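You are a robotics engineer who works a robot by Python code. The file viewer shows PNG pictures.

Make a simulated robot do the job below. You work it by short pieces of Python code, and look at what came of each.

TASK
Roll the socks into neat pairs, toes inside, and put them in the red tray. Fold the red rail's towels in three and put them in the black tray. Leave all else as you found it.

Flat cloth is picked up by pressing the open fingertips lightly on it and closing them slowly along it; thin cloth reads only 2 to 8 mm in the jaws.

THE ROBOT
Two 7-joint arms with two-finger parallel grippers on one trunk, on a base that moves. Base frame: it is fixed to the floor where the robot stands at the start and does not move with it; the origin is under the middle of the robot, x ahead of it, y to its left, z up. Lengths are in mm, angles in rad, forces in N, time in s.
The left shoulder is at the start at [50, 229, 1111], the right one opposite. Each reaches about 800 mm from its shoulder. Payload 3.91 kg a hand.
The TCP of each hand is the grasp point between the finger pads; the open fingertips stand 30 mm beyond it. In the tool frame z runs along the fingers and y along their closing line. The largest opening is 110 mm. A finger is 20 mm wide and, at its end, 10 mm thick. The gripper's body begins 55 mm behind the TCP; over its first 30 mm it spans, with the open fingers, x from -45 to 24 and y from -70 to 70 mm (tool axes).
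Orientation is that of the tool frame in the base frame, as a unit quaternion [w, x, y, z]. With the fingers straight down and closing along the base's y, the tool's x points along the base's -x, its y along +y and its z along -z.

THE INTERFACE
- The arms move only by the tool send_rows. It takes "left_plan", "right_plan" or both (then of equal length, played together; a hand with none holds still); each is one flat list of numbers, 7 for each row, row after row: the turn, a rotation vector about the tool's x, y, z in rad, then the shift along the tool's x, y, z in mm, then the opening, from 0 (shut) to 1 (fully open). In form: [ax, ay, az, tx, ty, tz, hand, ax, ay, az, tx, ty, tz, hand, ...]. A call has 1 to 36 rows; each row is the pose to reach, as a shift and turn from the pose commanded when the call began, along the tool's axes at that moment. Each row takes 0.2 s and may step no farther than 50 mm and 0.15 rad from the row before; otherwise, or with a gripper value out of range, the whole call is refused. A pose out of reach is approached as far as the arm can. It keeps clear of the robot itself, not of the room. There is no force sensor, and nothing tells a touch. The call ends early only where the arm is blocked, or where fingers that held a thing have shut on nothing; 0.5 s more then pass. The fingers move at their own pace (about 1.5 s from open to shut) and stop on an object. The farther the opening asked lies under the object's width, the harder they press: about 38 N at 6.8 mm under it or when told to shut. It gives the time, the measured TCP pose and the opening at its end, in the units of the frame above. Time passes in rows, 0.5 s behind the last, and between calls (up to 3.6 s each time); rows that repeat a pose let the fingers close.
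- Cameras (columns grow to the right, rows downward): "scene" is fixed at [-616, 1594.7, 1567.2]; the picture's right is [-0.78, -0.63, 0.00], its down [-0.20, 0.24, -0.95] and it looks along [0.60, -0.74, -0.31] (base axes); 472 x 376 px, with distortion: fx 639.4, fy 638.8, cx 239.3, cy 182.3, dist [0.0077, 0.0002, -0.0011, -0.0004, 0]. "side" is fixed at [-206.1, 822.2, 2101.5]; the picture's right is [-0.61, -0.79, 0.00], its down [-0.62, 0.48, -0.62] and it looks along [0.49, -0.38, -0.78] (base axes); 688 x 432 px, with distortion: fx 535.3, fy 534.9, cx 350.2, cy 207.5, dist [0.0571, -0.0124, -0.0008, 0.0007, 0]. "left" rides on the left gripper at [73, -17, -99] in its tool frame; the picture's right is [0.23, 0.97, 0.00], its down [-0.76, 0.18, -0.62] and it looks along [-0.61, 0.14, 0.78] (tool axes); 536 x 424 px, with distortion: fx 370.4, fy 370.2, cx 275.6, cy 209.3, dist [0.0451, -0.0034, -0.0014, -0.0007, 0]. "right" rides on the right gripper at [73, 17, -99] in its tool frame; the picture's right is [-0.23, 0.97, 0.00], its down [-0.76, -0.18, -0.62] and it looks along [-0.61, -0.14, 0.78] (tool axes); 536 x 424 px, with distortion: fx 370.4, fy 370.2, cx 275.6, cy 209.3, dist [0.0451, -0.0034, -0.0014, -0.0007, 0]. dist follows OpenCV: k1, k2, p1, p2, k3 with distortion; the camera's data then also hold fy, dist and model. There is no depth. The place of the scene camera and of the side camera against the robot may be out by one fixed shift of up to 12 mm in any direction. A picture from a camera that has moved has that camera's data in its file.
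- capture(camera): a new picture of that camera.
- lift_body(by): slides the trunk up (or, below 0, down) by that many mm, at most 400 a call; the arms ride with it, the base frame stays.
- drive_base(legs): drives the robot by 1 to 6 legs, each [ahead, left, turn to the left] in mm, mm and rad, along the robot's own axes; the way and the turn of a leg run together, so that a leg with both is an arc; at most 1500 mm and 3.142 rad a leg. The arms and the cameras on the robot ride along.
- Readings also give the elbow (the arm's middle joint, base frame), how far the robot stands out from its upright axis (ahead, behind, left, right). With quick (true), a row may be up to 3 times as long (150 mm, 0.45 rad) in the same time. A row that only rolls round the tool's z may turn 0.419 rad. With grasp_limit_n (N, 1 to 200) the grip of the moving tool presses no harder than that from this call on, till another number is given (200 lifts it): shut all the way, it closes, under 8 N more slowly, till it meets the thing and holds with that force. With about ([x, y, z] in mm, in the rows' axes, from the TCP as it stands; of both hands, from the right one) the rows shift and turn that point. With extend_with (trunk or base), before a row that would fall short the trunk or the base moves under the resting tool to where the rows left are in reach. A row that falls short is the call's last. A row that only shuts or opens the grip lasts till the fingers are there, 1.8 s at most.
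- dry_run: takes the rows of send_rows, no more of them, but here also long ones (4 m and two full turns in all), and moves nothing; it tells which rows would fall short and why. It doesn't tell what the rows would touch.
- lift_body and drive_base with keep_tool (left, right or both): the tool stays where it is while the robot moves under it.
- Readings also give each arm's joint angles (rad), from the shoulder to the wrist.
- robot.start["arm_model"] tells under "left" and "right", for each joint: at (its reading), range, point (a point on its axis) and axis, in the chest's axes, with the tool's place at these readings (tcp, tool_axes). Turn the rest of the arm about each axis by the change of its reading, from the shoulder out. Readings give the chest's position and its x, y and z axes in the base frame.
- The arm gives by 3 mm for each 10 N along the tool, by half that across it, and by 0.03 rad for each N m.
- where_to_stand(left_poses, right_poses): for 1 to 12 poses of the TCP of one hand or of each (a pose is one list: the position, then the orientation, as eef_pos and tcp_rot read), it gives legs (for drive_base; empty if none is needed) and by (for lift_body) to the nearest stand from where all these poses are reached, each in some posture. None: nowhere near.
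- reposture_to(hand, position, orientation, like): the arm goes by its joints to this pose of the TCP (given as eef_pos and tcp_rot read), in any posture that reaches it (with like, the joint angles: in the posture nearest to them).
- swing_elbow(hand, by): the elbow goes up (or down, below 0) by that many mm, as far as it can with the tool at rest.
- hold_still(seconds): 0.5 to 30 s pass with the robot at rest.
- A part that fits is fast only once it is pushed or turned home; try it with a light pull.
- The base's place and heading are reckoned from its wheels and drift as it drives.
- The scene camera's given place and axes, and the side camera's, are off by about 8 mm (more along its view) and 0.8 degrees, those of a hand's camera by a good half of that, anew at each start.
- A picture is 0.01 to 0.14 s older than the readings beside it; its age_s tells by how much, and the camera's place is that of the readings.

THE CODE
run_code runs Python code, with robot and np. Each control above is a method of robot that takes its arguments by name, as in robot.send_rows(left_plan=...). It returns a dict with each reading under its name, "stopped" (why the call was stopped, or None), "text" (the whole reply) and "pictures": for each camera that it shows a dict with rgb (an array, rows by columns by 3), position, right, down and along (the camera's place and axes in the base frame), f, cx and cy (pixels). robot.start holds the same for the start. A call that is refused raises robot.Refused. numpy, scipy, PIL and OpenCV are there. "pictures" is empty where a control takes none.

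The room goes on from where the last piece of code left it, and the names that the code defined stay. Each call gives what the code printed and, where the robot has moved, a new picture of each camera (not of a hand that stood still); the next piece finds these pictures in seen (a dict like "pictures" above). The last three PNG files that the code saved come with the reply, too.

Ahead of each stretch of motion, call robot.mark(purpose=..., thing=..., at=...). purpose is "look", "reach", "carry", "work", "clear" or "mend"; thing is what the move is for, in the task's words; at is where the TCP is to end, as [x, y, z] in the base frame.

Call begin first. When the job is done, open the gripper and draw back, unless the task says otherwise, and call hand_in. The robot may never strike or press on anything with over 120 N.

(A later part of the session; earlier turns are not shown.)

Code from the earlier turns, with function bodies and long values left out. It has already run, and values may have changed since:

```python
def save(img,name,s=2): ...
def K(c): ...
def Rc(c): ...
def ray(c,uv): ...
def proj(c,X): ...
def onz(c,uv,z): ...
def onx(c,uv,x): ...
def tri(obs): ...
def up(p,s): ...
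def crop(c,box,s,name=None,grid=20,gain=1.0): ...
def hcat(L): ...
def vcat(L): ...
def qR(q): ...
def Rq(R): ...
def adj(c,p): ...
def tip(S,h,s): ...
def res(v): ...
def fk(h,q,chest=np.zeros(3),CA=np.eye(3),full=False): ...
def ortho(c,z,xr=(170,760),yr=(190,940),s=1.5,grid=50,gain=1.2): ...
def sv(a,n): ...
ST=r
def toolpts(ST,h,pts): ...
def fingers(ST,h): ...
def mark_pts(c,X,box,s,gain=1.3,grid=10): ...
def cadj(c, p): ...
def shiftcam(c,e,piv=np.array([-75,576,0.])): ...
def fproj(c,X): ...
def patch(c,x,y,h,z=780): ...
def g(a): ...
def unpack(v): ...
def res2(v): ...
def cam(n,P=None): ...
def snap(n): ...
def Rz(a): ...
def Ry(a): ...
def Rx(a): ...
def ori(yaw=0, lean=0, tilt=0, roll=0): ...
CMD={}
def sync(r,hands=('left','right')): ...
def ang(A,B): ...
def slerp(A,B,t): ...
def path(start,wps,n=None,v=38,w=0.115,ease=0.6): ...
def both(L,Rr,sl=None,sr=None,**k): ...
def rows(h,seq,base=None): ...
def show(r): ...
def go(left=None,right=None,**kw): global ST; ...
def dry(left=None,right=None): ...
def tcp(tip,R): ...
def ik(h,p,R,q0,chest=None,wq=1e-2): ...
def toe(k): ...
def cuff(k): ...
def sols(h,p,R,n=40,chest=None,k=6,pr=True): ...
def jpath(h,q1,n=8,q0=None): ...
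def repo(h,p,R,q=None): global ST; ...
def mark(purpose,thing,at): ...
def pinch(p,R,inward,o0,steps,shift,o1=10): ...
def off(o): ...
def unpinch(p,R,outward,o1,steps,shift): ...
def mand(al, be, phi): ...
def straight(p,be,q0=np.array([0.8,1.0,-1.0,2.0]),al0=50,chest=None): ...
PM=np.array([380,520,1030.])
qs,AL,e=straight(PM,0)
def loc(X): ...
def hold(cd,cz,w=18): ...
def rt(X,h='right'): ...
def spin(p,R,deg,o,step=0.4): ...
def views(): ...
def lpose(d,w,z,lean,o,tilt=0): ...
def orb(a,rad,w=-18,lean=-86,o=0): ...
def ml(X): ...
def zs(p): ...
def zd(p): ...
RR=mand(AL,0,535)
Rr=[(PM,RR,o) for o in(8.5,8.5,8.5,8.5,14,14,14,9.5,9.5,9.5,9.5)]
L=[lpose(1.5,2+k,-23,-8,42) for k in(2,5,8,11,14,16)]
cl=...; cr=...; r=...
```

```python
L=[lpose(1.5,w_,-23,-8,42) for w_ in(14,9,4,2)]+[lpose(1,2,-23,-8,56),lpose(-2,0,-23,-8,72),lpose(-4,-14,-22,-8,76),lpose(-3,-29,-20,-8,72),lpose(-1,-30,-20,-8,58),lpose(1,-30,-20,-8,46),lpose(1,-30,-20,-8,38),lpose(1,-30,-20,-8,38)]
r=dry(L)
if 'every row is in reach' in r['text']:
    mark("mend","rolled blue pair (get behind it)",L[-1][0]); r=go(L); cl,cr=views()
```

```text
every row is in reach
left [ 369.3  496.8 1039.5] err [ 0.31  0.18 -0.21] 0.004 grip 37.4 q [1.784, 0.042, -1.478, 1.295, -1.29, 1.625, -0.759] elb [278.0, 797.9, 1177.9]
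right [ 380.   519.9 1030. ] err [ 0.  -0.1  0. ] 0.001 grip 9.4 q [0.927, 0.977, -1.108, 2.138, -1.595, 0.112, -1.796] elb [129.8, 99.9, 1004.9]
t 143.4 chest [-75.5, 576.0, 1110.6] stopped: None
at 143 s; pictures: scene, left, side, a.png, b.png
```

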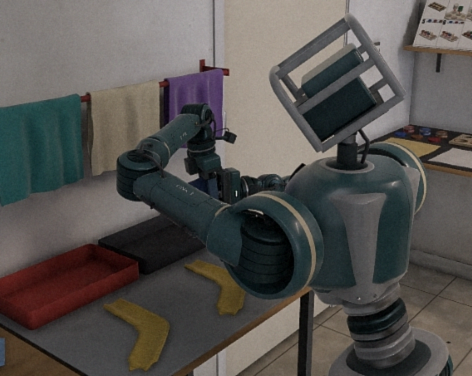

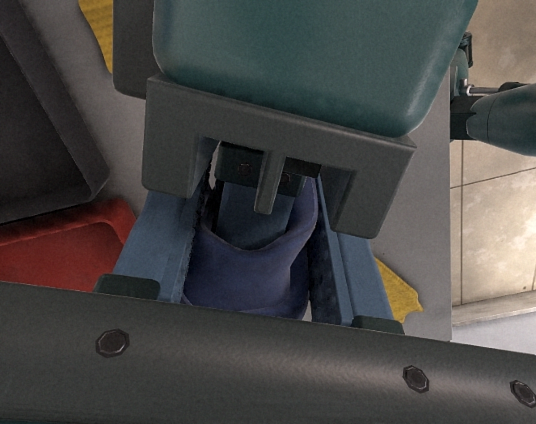

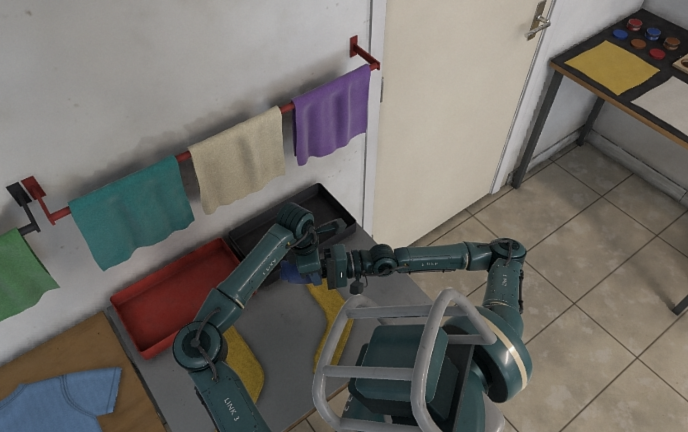

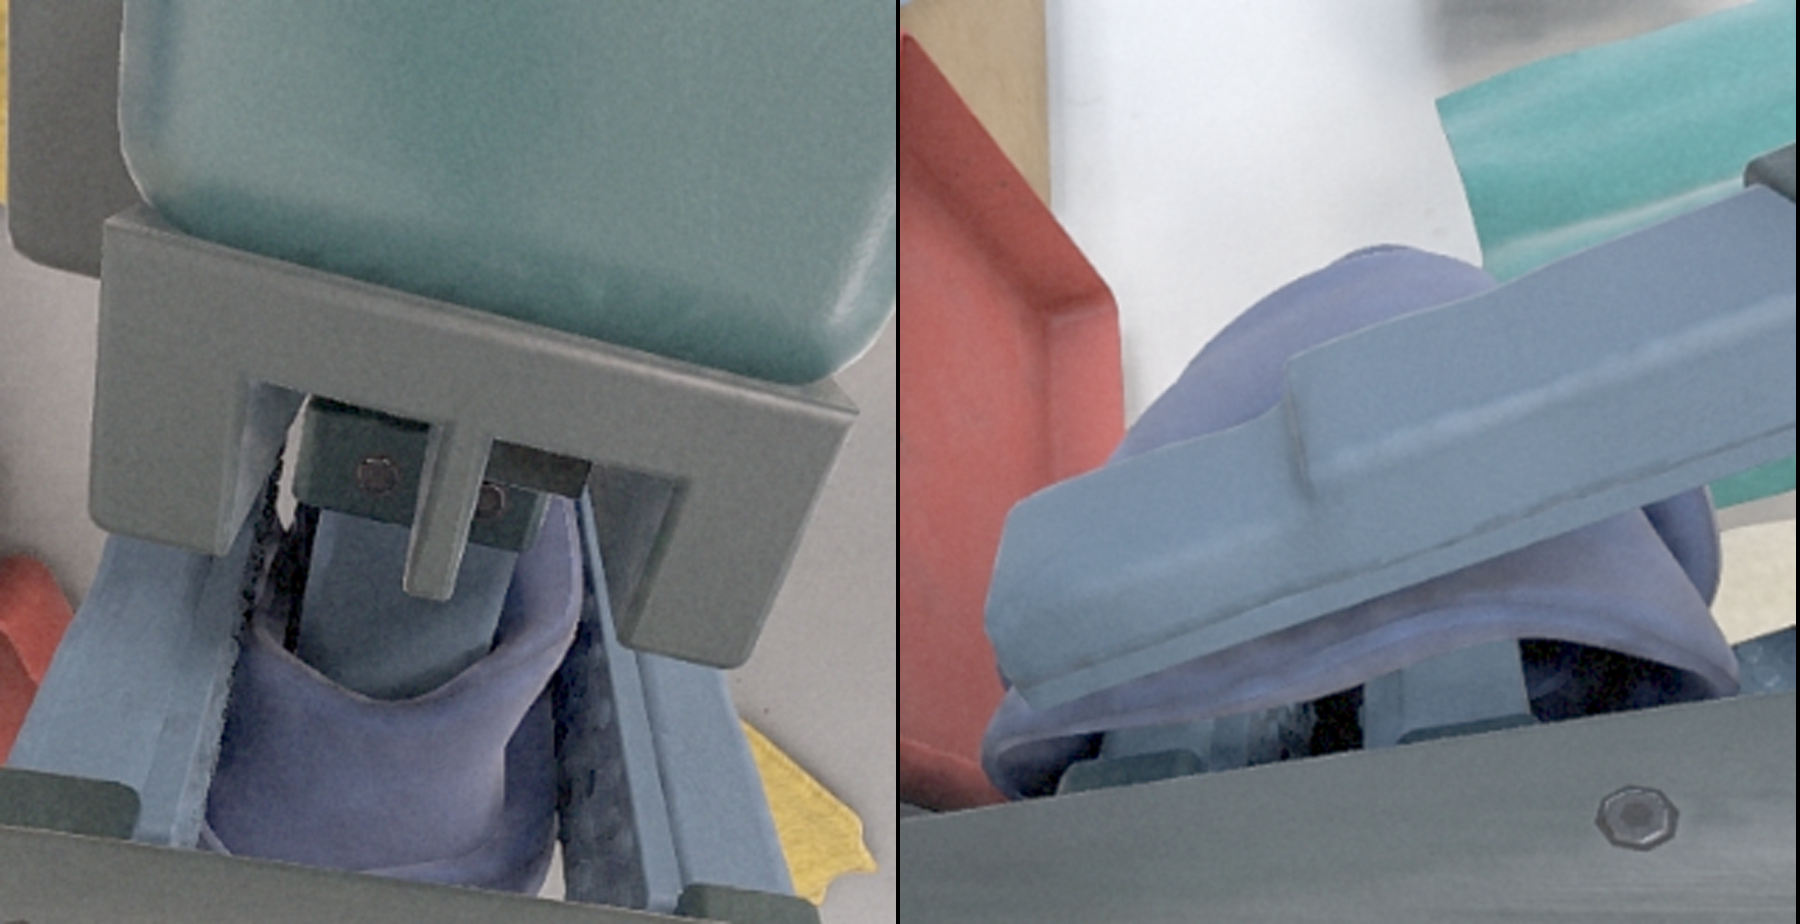

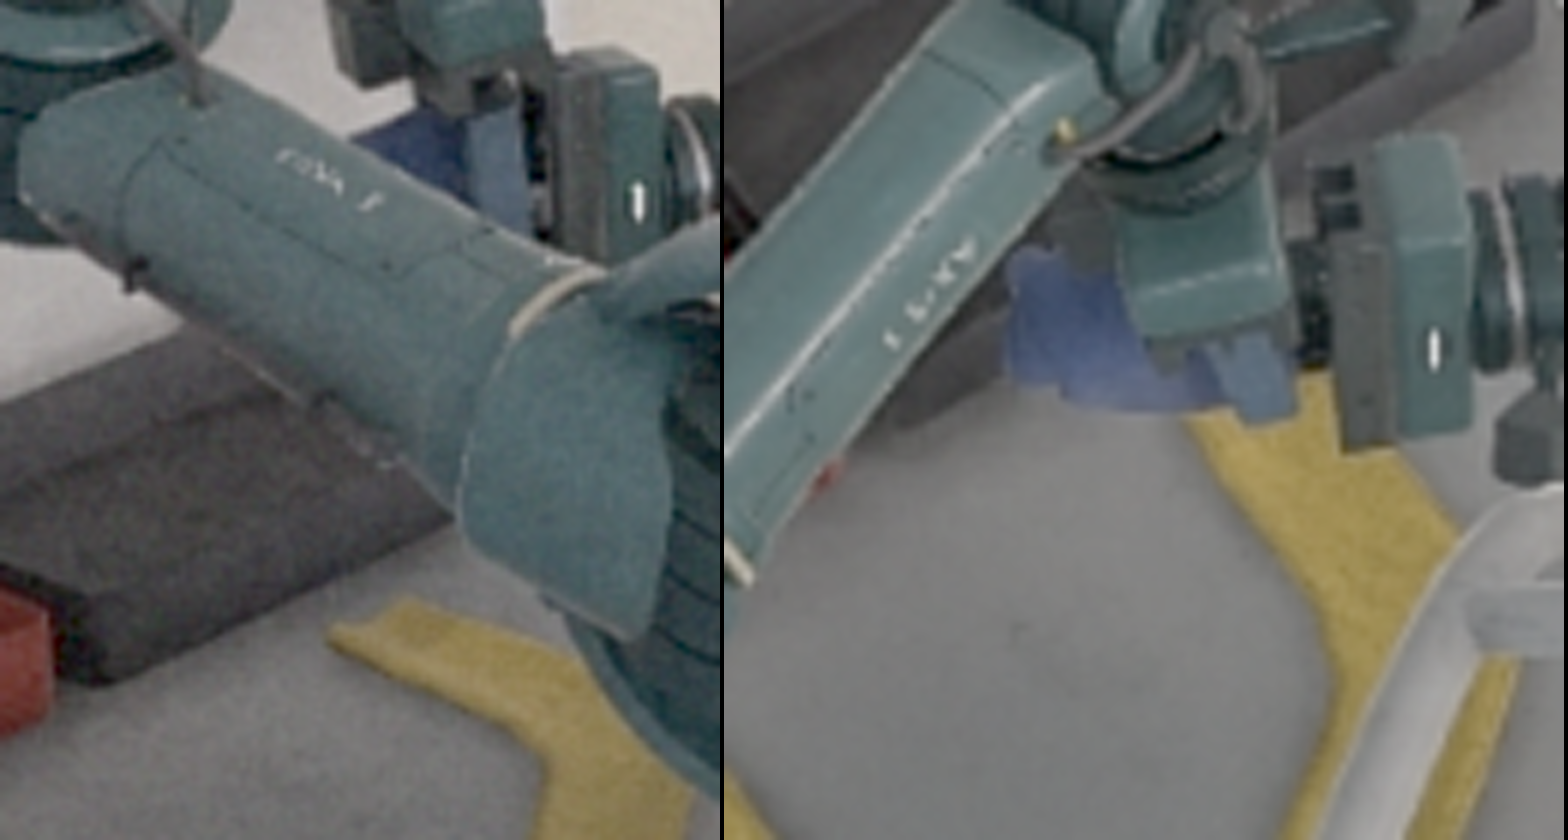

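```python
L=[lpose(1,-30,-20,-8,30)]*2+[lpose(1,-30+k,-20,-8,30) for k in(2,5,8,11,14,17,20,22)]
r=dry(L)
if 'every row is in reach' in r['text']:
    mark("work","rolled blue pair (push it along the right fingers)",L[-1][0]); r=go(L,grasp_limit_n=9); cl,cr=views()
```

```text
every row is in reach
left [ 377.1  511.4 1039.8] err [-2.03 -4.74  0.09] 0.015 grip 32.2 q [1.778, 0.077, -1.477, 1.297, -1.286, 1.635, -0.798] elb [277.9, 809.0, 1175.9]
right [ 381.1  523.  1029.7] err [ 1.1  3.  -0.3] 0.008 grip 9.1 q [0.932, 0.967, -1.112, 2.131, -1.611, 0.115, -1.787] elb [132.1, 102.0, 1003.9]
t 146.4 chest [-75.5, 576.0, 1110.6] stopped: None
at 147 s; pictures: scene, right, left, side, a.png, b.png
```

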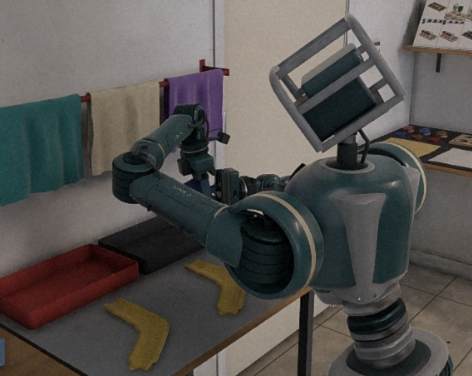

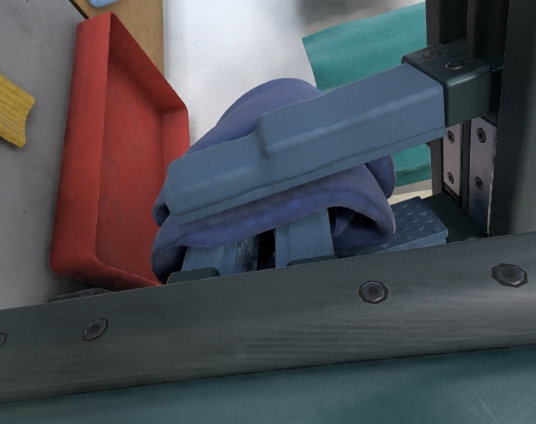

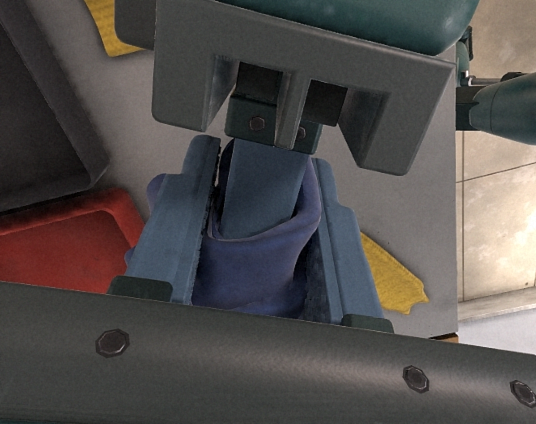

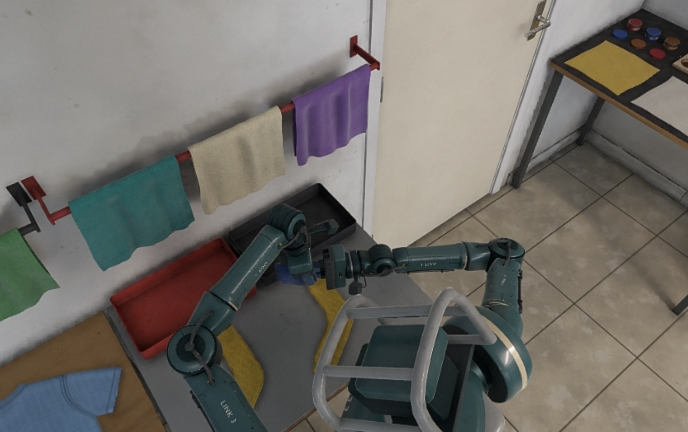

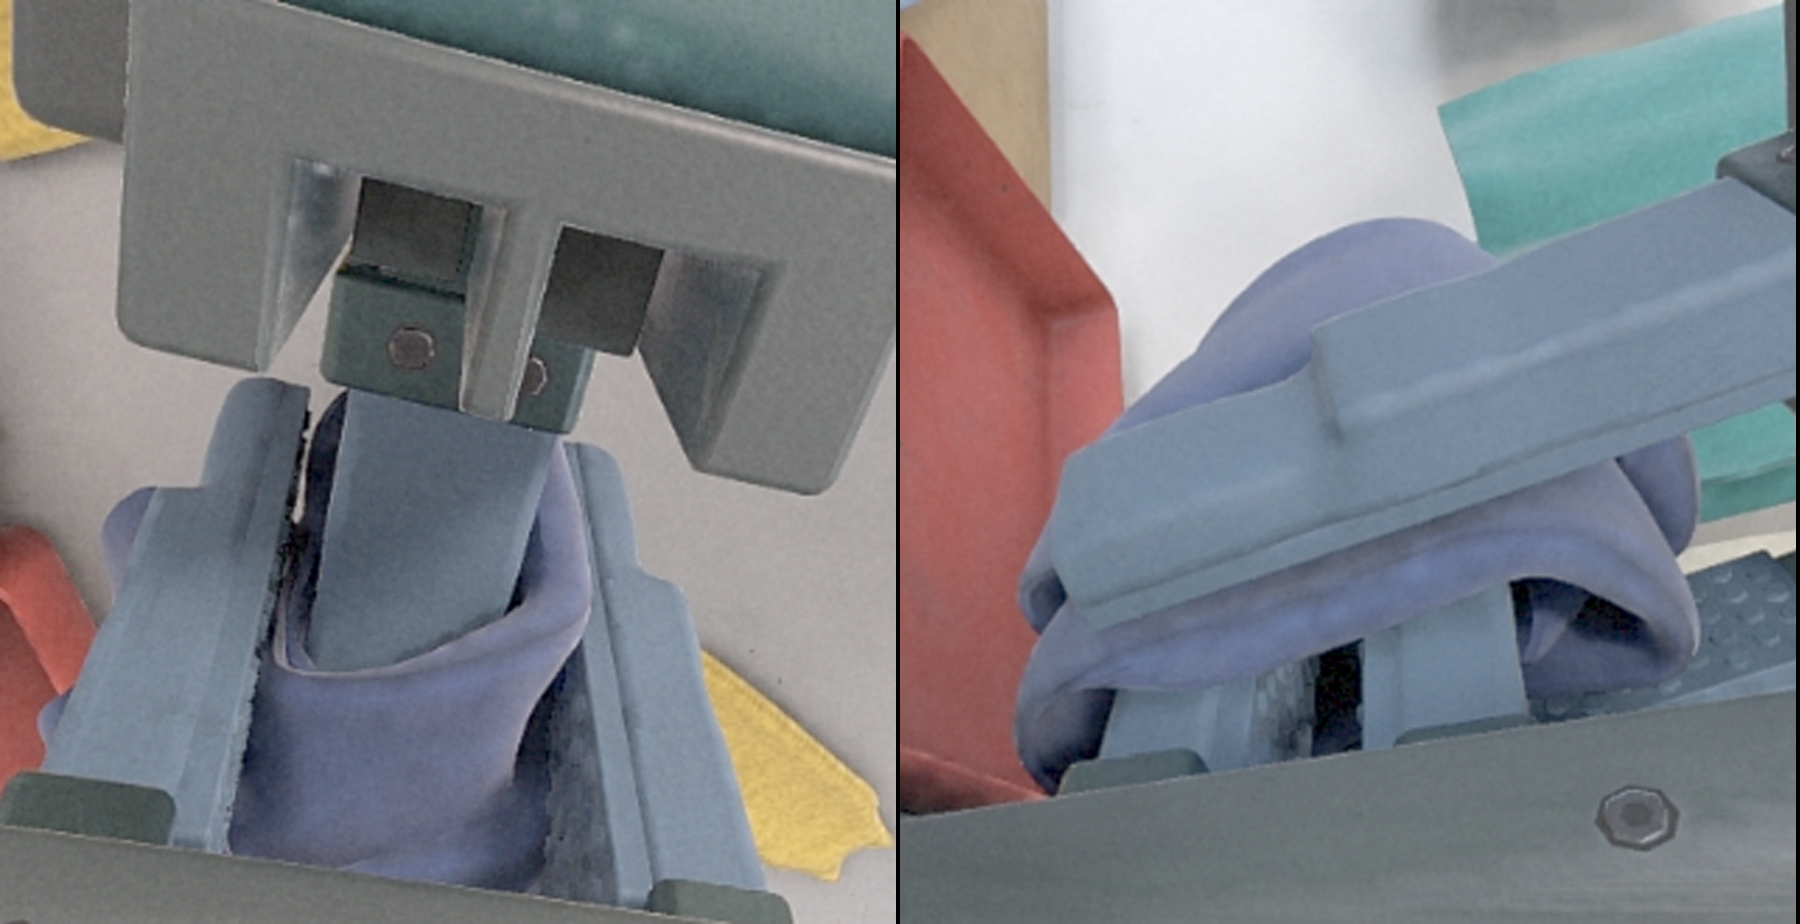

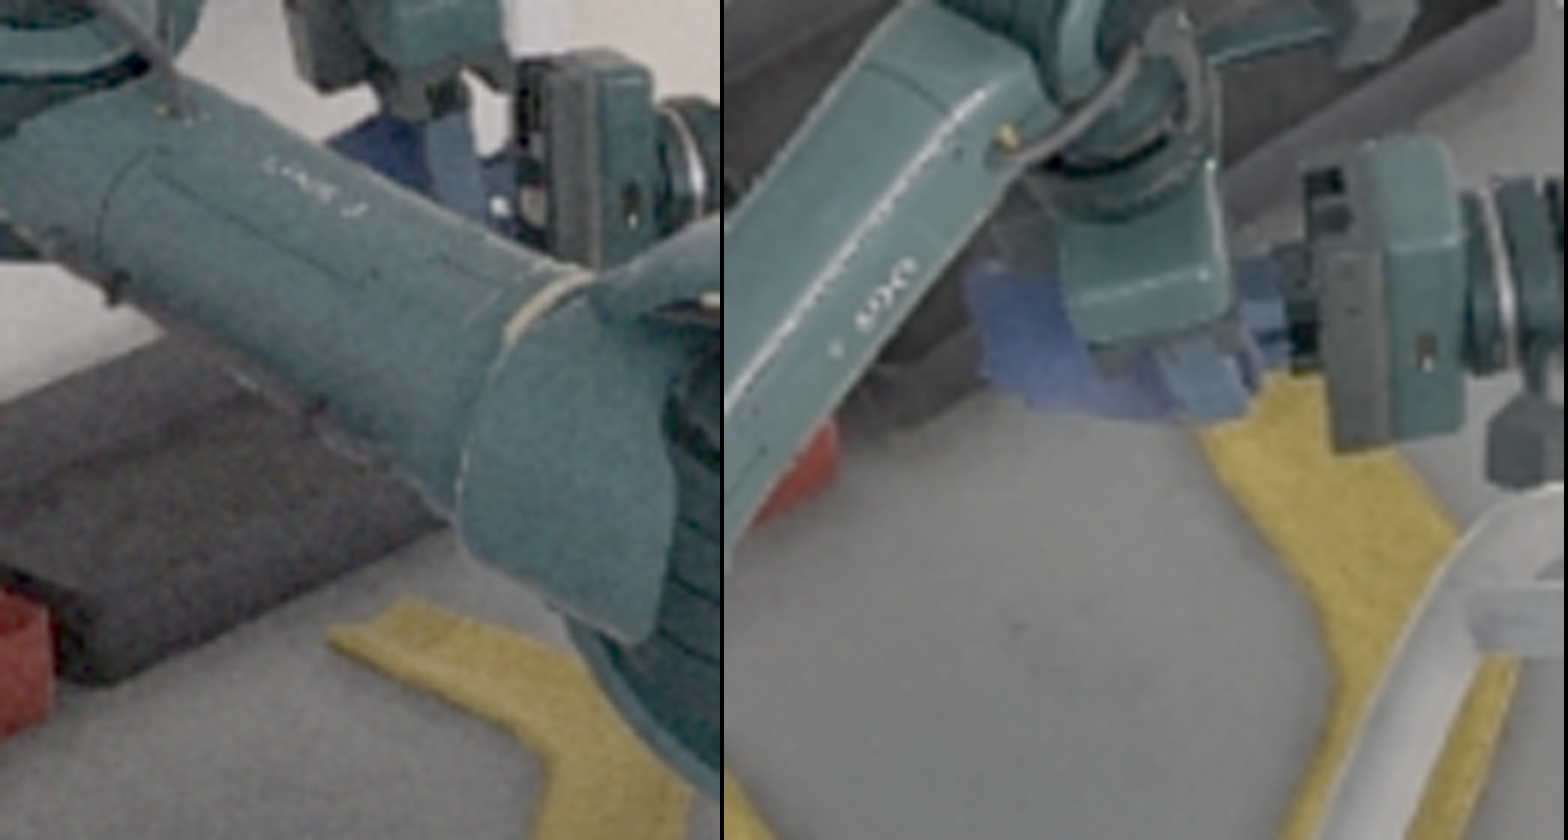

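```python
L=[lpose(1,-14,-20,-8,36),lpose(0,-15,-20,-8,50),lpose(0,-26,-21,-6,52),lpose(0.5,-36,-22,-6,46),lpose(1,-36,-22,-6,34),lpose(1,-36,-22,-6,29),lpose(1,-36,-22,-6,29)]
RR=mand(AL,0,540); PHI=540
Rr=[CMD['right']]*2+[(PM,RR,9.5)]*5
r=dry(L,Rr)
if 'every row is in reach' in r['text']:
    mark("mend","rolled blue pair (get behind its core)",L[-1][0]); r=go(L,Rr); cl,cr=views()
    sv(hcat([crop(cl,(170,100,350,320),5,gain=2,grid=10),crop(cr,(130,90,430,300),3.4,gain=1.8,grid=0)]),'a.png')
```

```text
every row is in reach
left [ 365.8  490.  1037.8] err [ 0.05 -0.37 -0.04] 0.008 grip 28.7 q [1.794, 0.007, -1.491, 1.281, -1.302, 1.639, -0.742] elb [276.9, 787.0, 1180.9]
right [ 380.2  519.9 1029.8] err [ 0.2 -0.1 -0.2] 0.004 grip 9.4 q [0.916, 0.976, -1.096, 2.14, -1.614, 0.115, -1.864] elb [128.8, 100.0, 1003.0]
t 150.6 chest [-75.6, 576.1, 1110.3] stopped: None
at 151 s; pictures: scene, right, left, side, b.png, a.png
```

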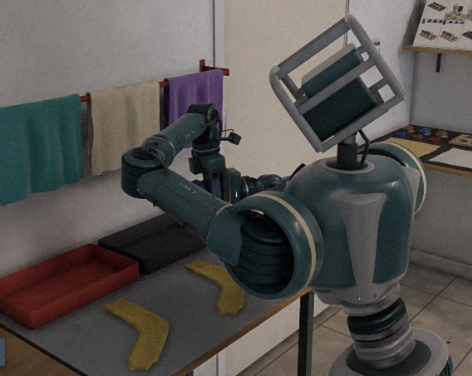

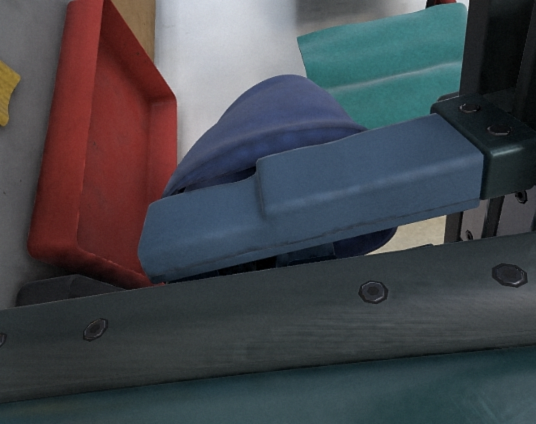

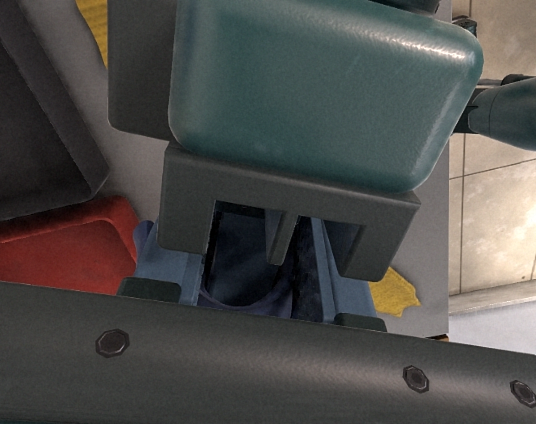

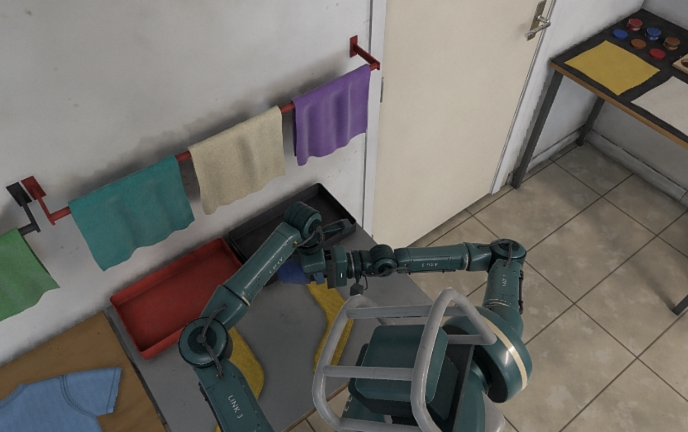

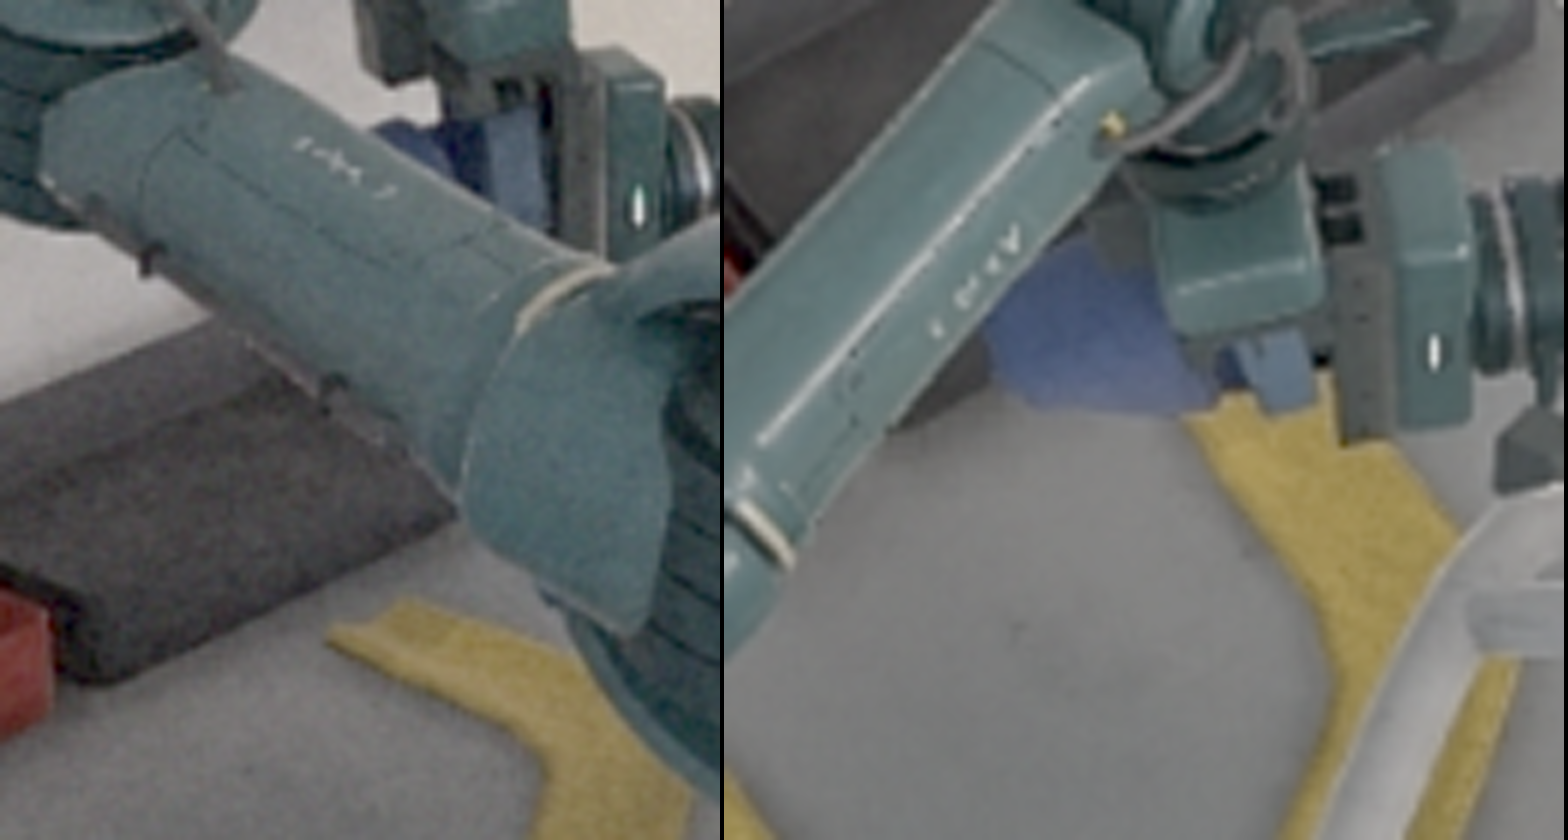

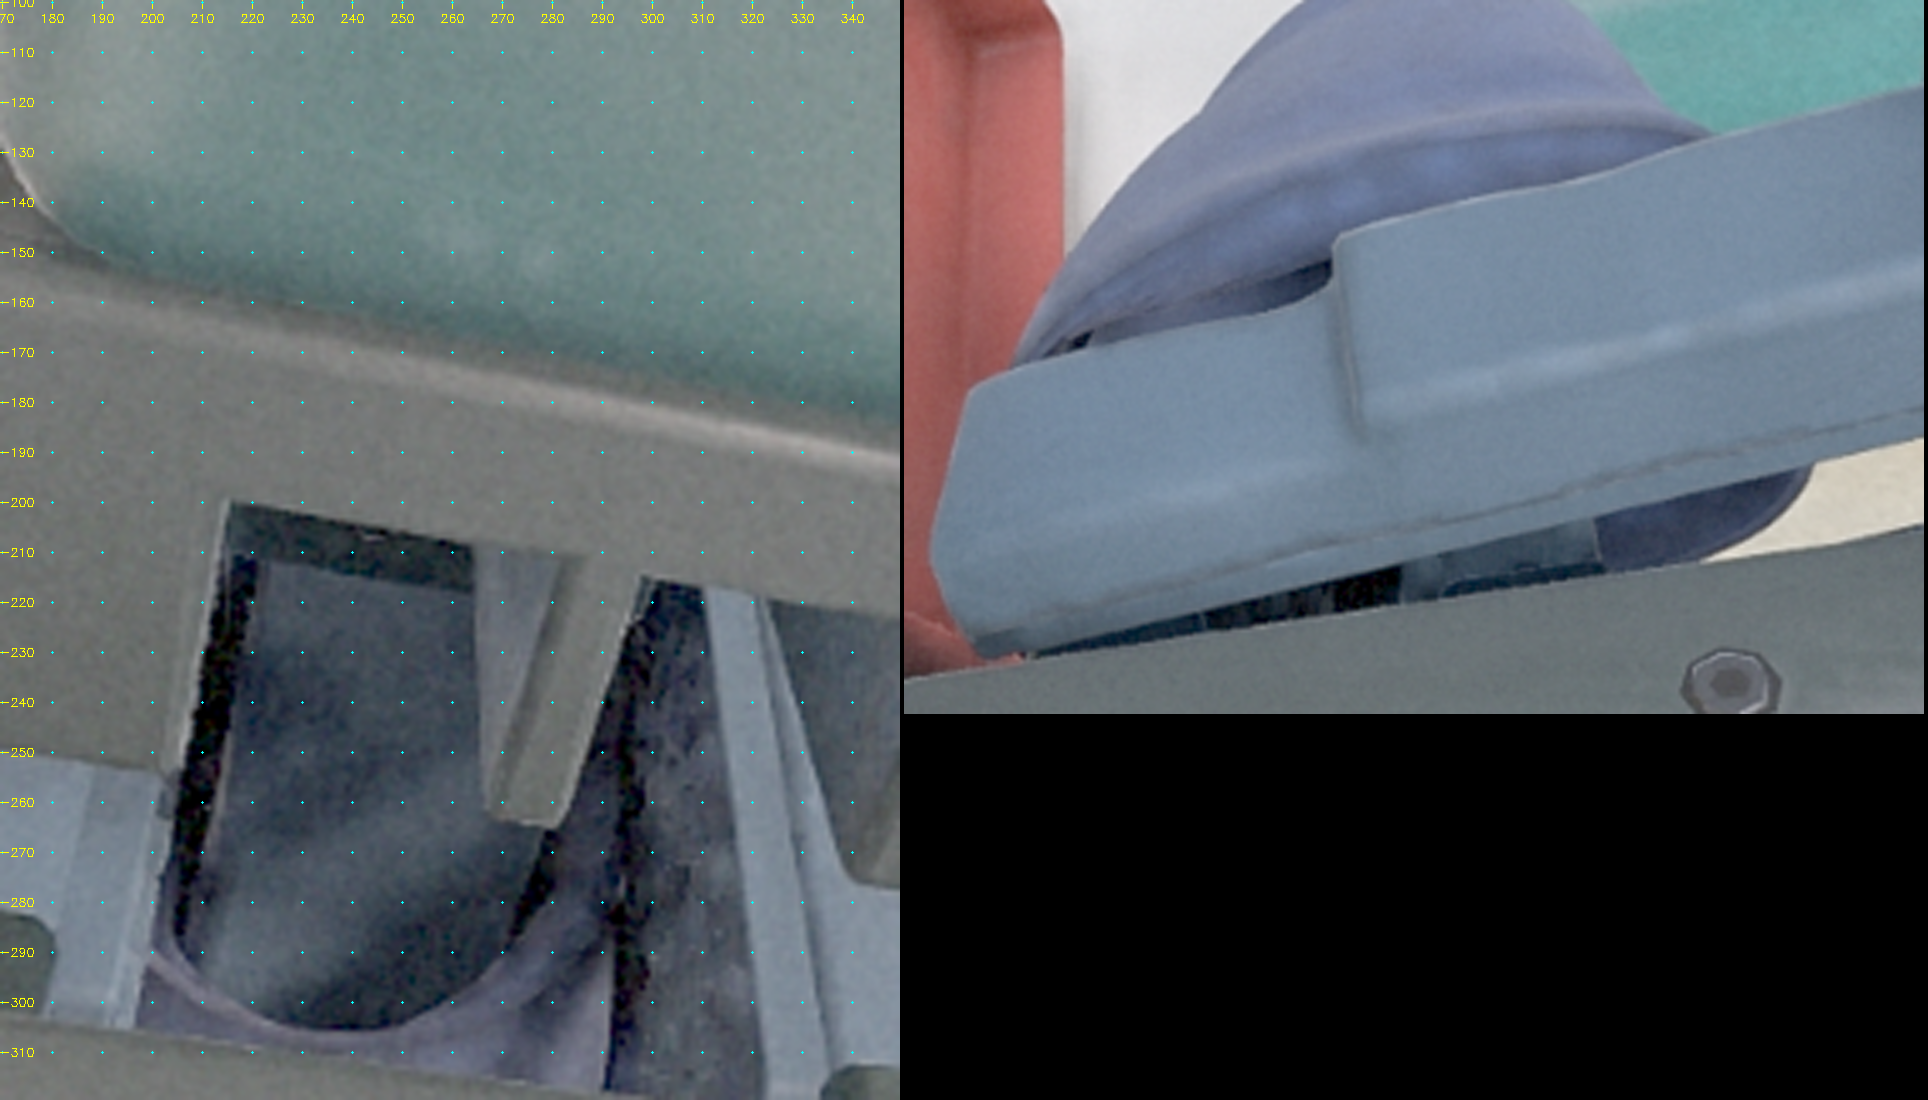

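```python
for zt in(17,20,23):
    X=onz(cl,[(220,214),(212,262),(281,265),(272,287)],1030+zt); print(zt,rt(X,'left').round(1).tolist(),ml(X)[:,:2].round(1).tolist())
# the left pads themselves, as a check of the camera
for uv in((312,225),(320,300),(201,270),(197,300)):
    d_=ray(cl,uv)@qR(ST['left_tcp_rot']); o=rt(cl['position'],'left'); t=(10-o[0])/d_[0]; print(uv,o+t*d_)
```

```text
17 [[5.5, -12.4, -8.8], [-13.4, -12.1, -10.8], [-10.2, 10.2, -10.2], [-20.4, 9.5, -11.3]] [[13.7, -37.7], [13.4, -18.7], [-8.9, -21.9], [-8.3, -11.7]]
20 [[7.9, -12.4, -11.5], [-10.5, -12.1, -13.5], [-7.4, 9.5, -13.0], [-17.3, 8.8, -14.0]] [[13.7, -39.8], [13.4, -21.3], [-8.2, -24.5], [-7.5, -14.5]]
23 [[10.2, -12.4, -14.3], [-7.5, -12.1, -16.2], [-4.5, 8.7, -15.7], [-14.1, 8.1, -16.7]] [[13.8, -41.8], [13.5, -24.0], [-7.4, -27.0], [-6.8, -17.4]]
(312, 225) [ 10.    14.65 -11.63]
(320, 300) [ 10.    14.38 -38.92]
(201, 270) [ 10.   -14.38 -35.38]
(197, 300) [ 10.   -13.89 -43.89]
at 151 s; pictures: none, as the robot has not moved
```

```python
L=[lpose(2.4,-35,-22,-6,25)]*2+[lpose(2.4,w_,-22,-6,25) for w_ in(-32,-28,-24,-20,-16,-13)]
r=dry(L)
if 'every row is in reach' in r['text']:
    mark("work","rolled blue pair (push it along the right fingers)",L[-1][0]); r=go(L); cl,cr=views()
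```

```text
every row is in reach
left [ 374.7  506.3 1038.1] err [-2.89 -3.84  0.26] 0.011 grip 24.8 q [1.789, 0.058, -1.487, 1.302, -1.306, 1.637, -0.775] elb [277.0, 802.0, 1179.0]
right [ 382.4  522.4 1030.5] err [2.4 2.4 0.5] 0.003 grip 9.4 q [0.92, 0.963, -1.096, 2.129, -1.627, 0.119, -1.855] elb [132.1, 103.0, 1002.0]
t 152.5 chest [-75.6, 576.2, 1110.3] stopped: None
at 153 s; pictures: scene, left, side, a.png, b.png
```

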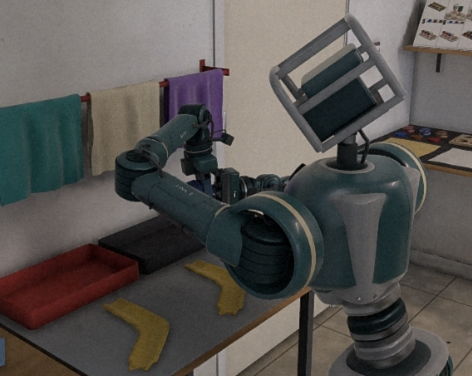

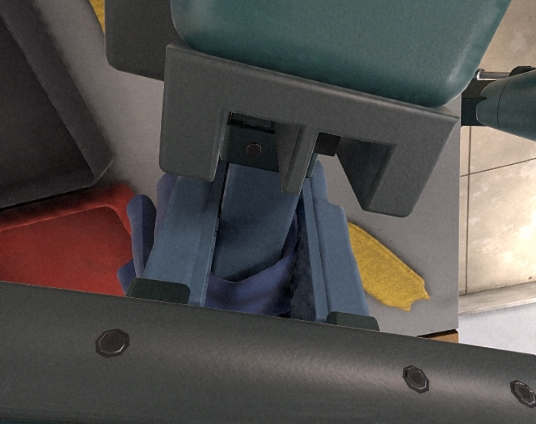

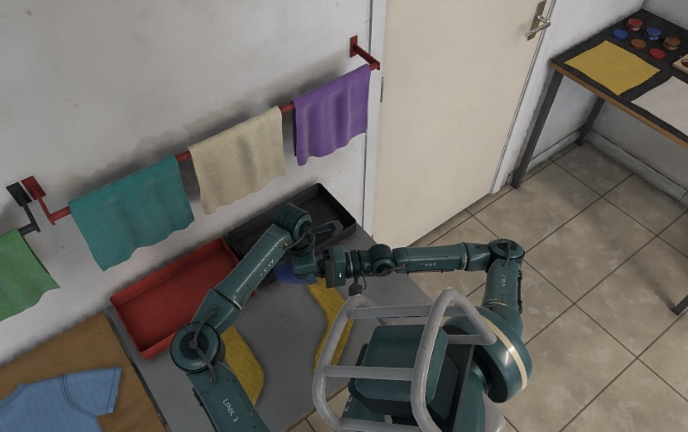

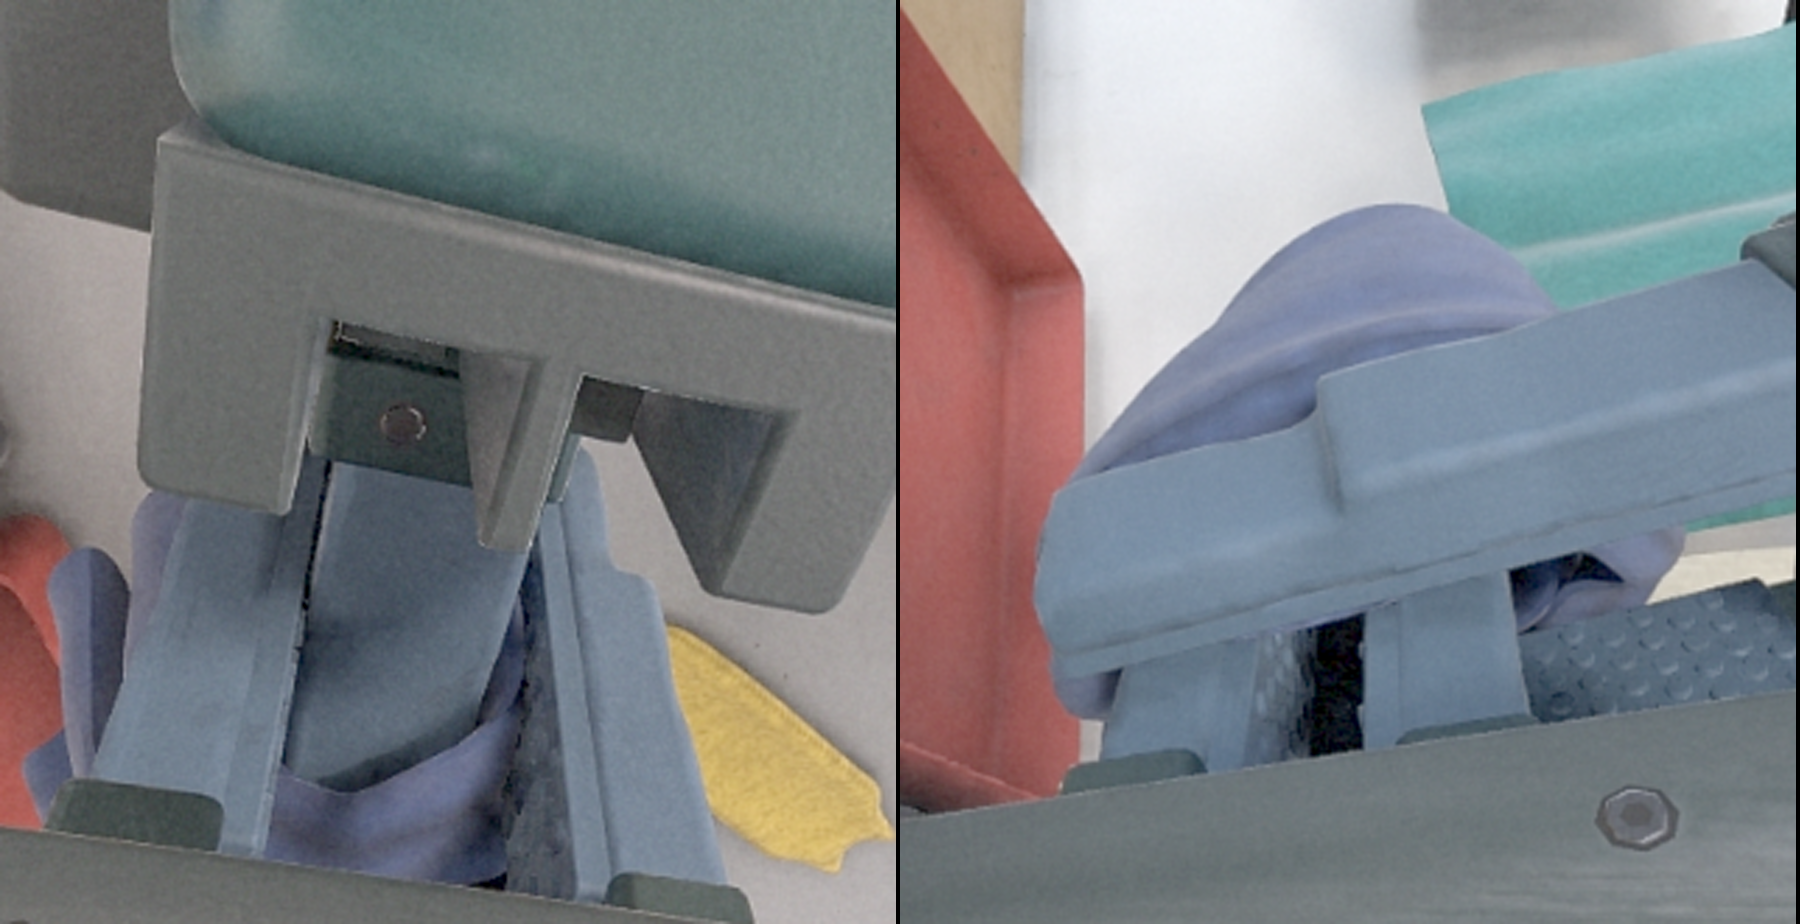

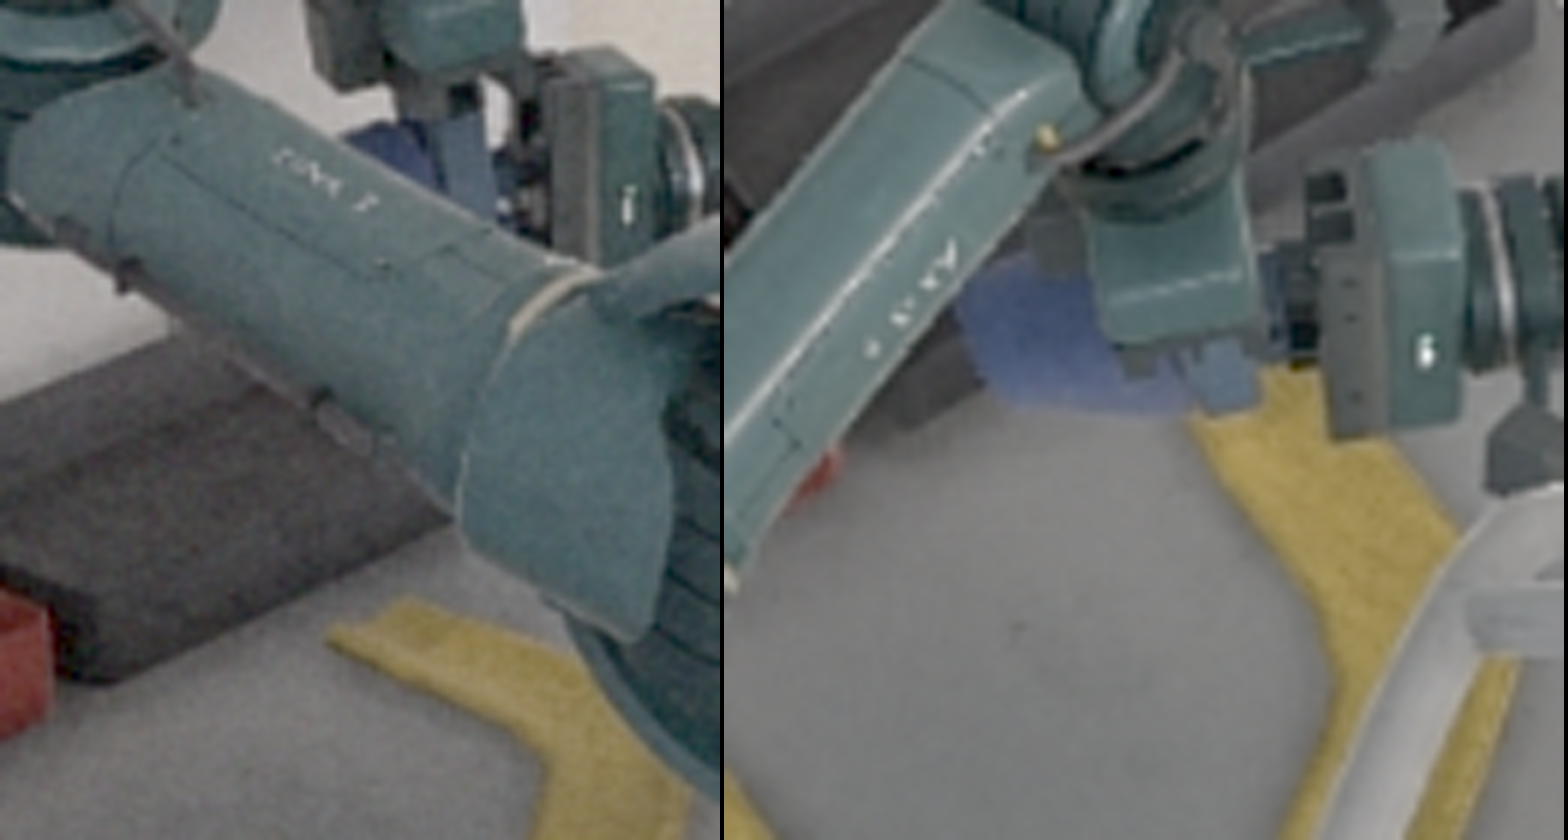

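```python
L=[lpose(1.6,w_,-22,-6,25) for w_ in(-10,-7,-4,-1,2,4)]
r=dry(L)
if 'every row is in reach' in r['text']:
    mark("work","rolled blue pair (push it along the right fingers)",L[-1][0]); r=go(L); cl,cr=views()
```

```text
every row is in reach
left [ 382.3  521.3 1037.9] err [-2.41 -4.3   0.06] 0.009 grip 24.8 q [1.784, 0.094, -1.487, 1.312, -1.307, 1.644, -0.803] elb [278.0, 814.1, 1177.9]
right [ 382.2  522.2 1030.3] err [2.2 2.2 0.3] 0.003 grip 9.4 q [0.92, 0.963, -1.096, 2.131, -1.63, 0.119, -1.852] elb [131.8, 101.9, 1002.0]
t 158.2 chest [-75.6, 576.2, 1110.3] stopped: None
at 159 s; pictures: scene, left, side, a.png, b.png
```

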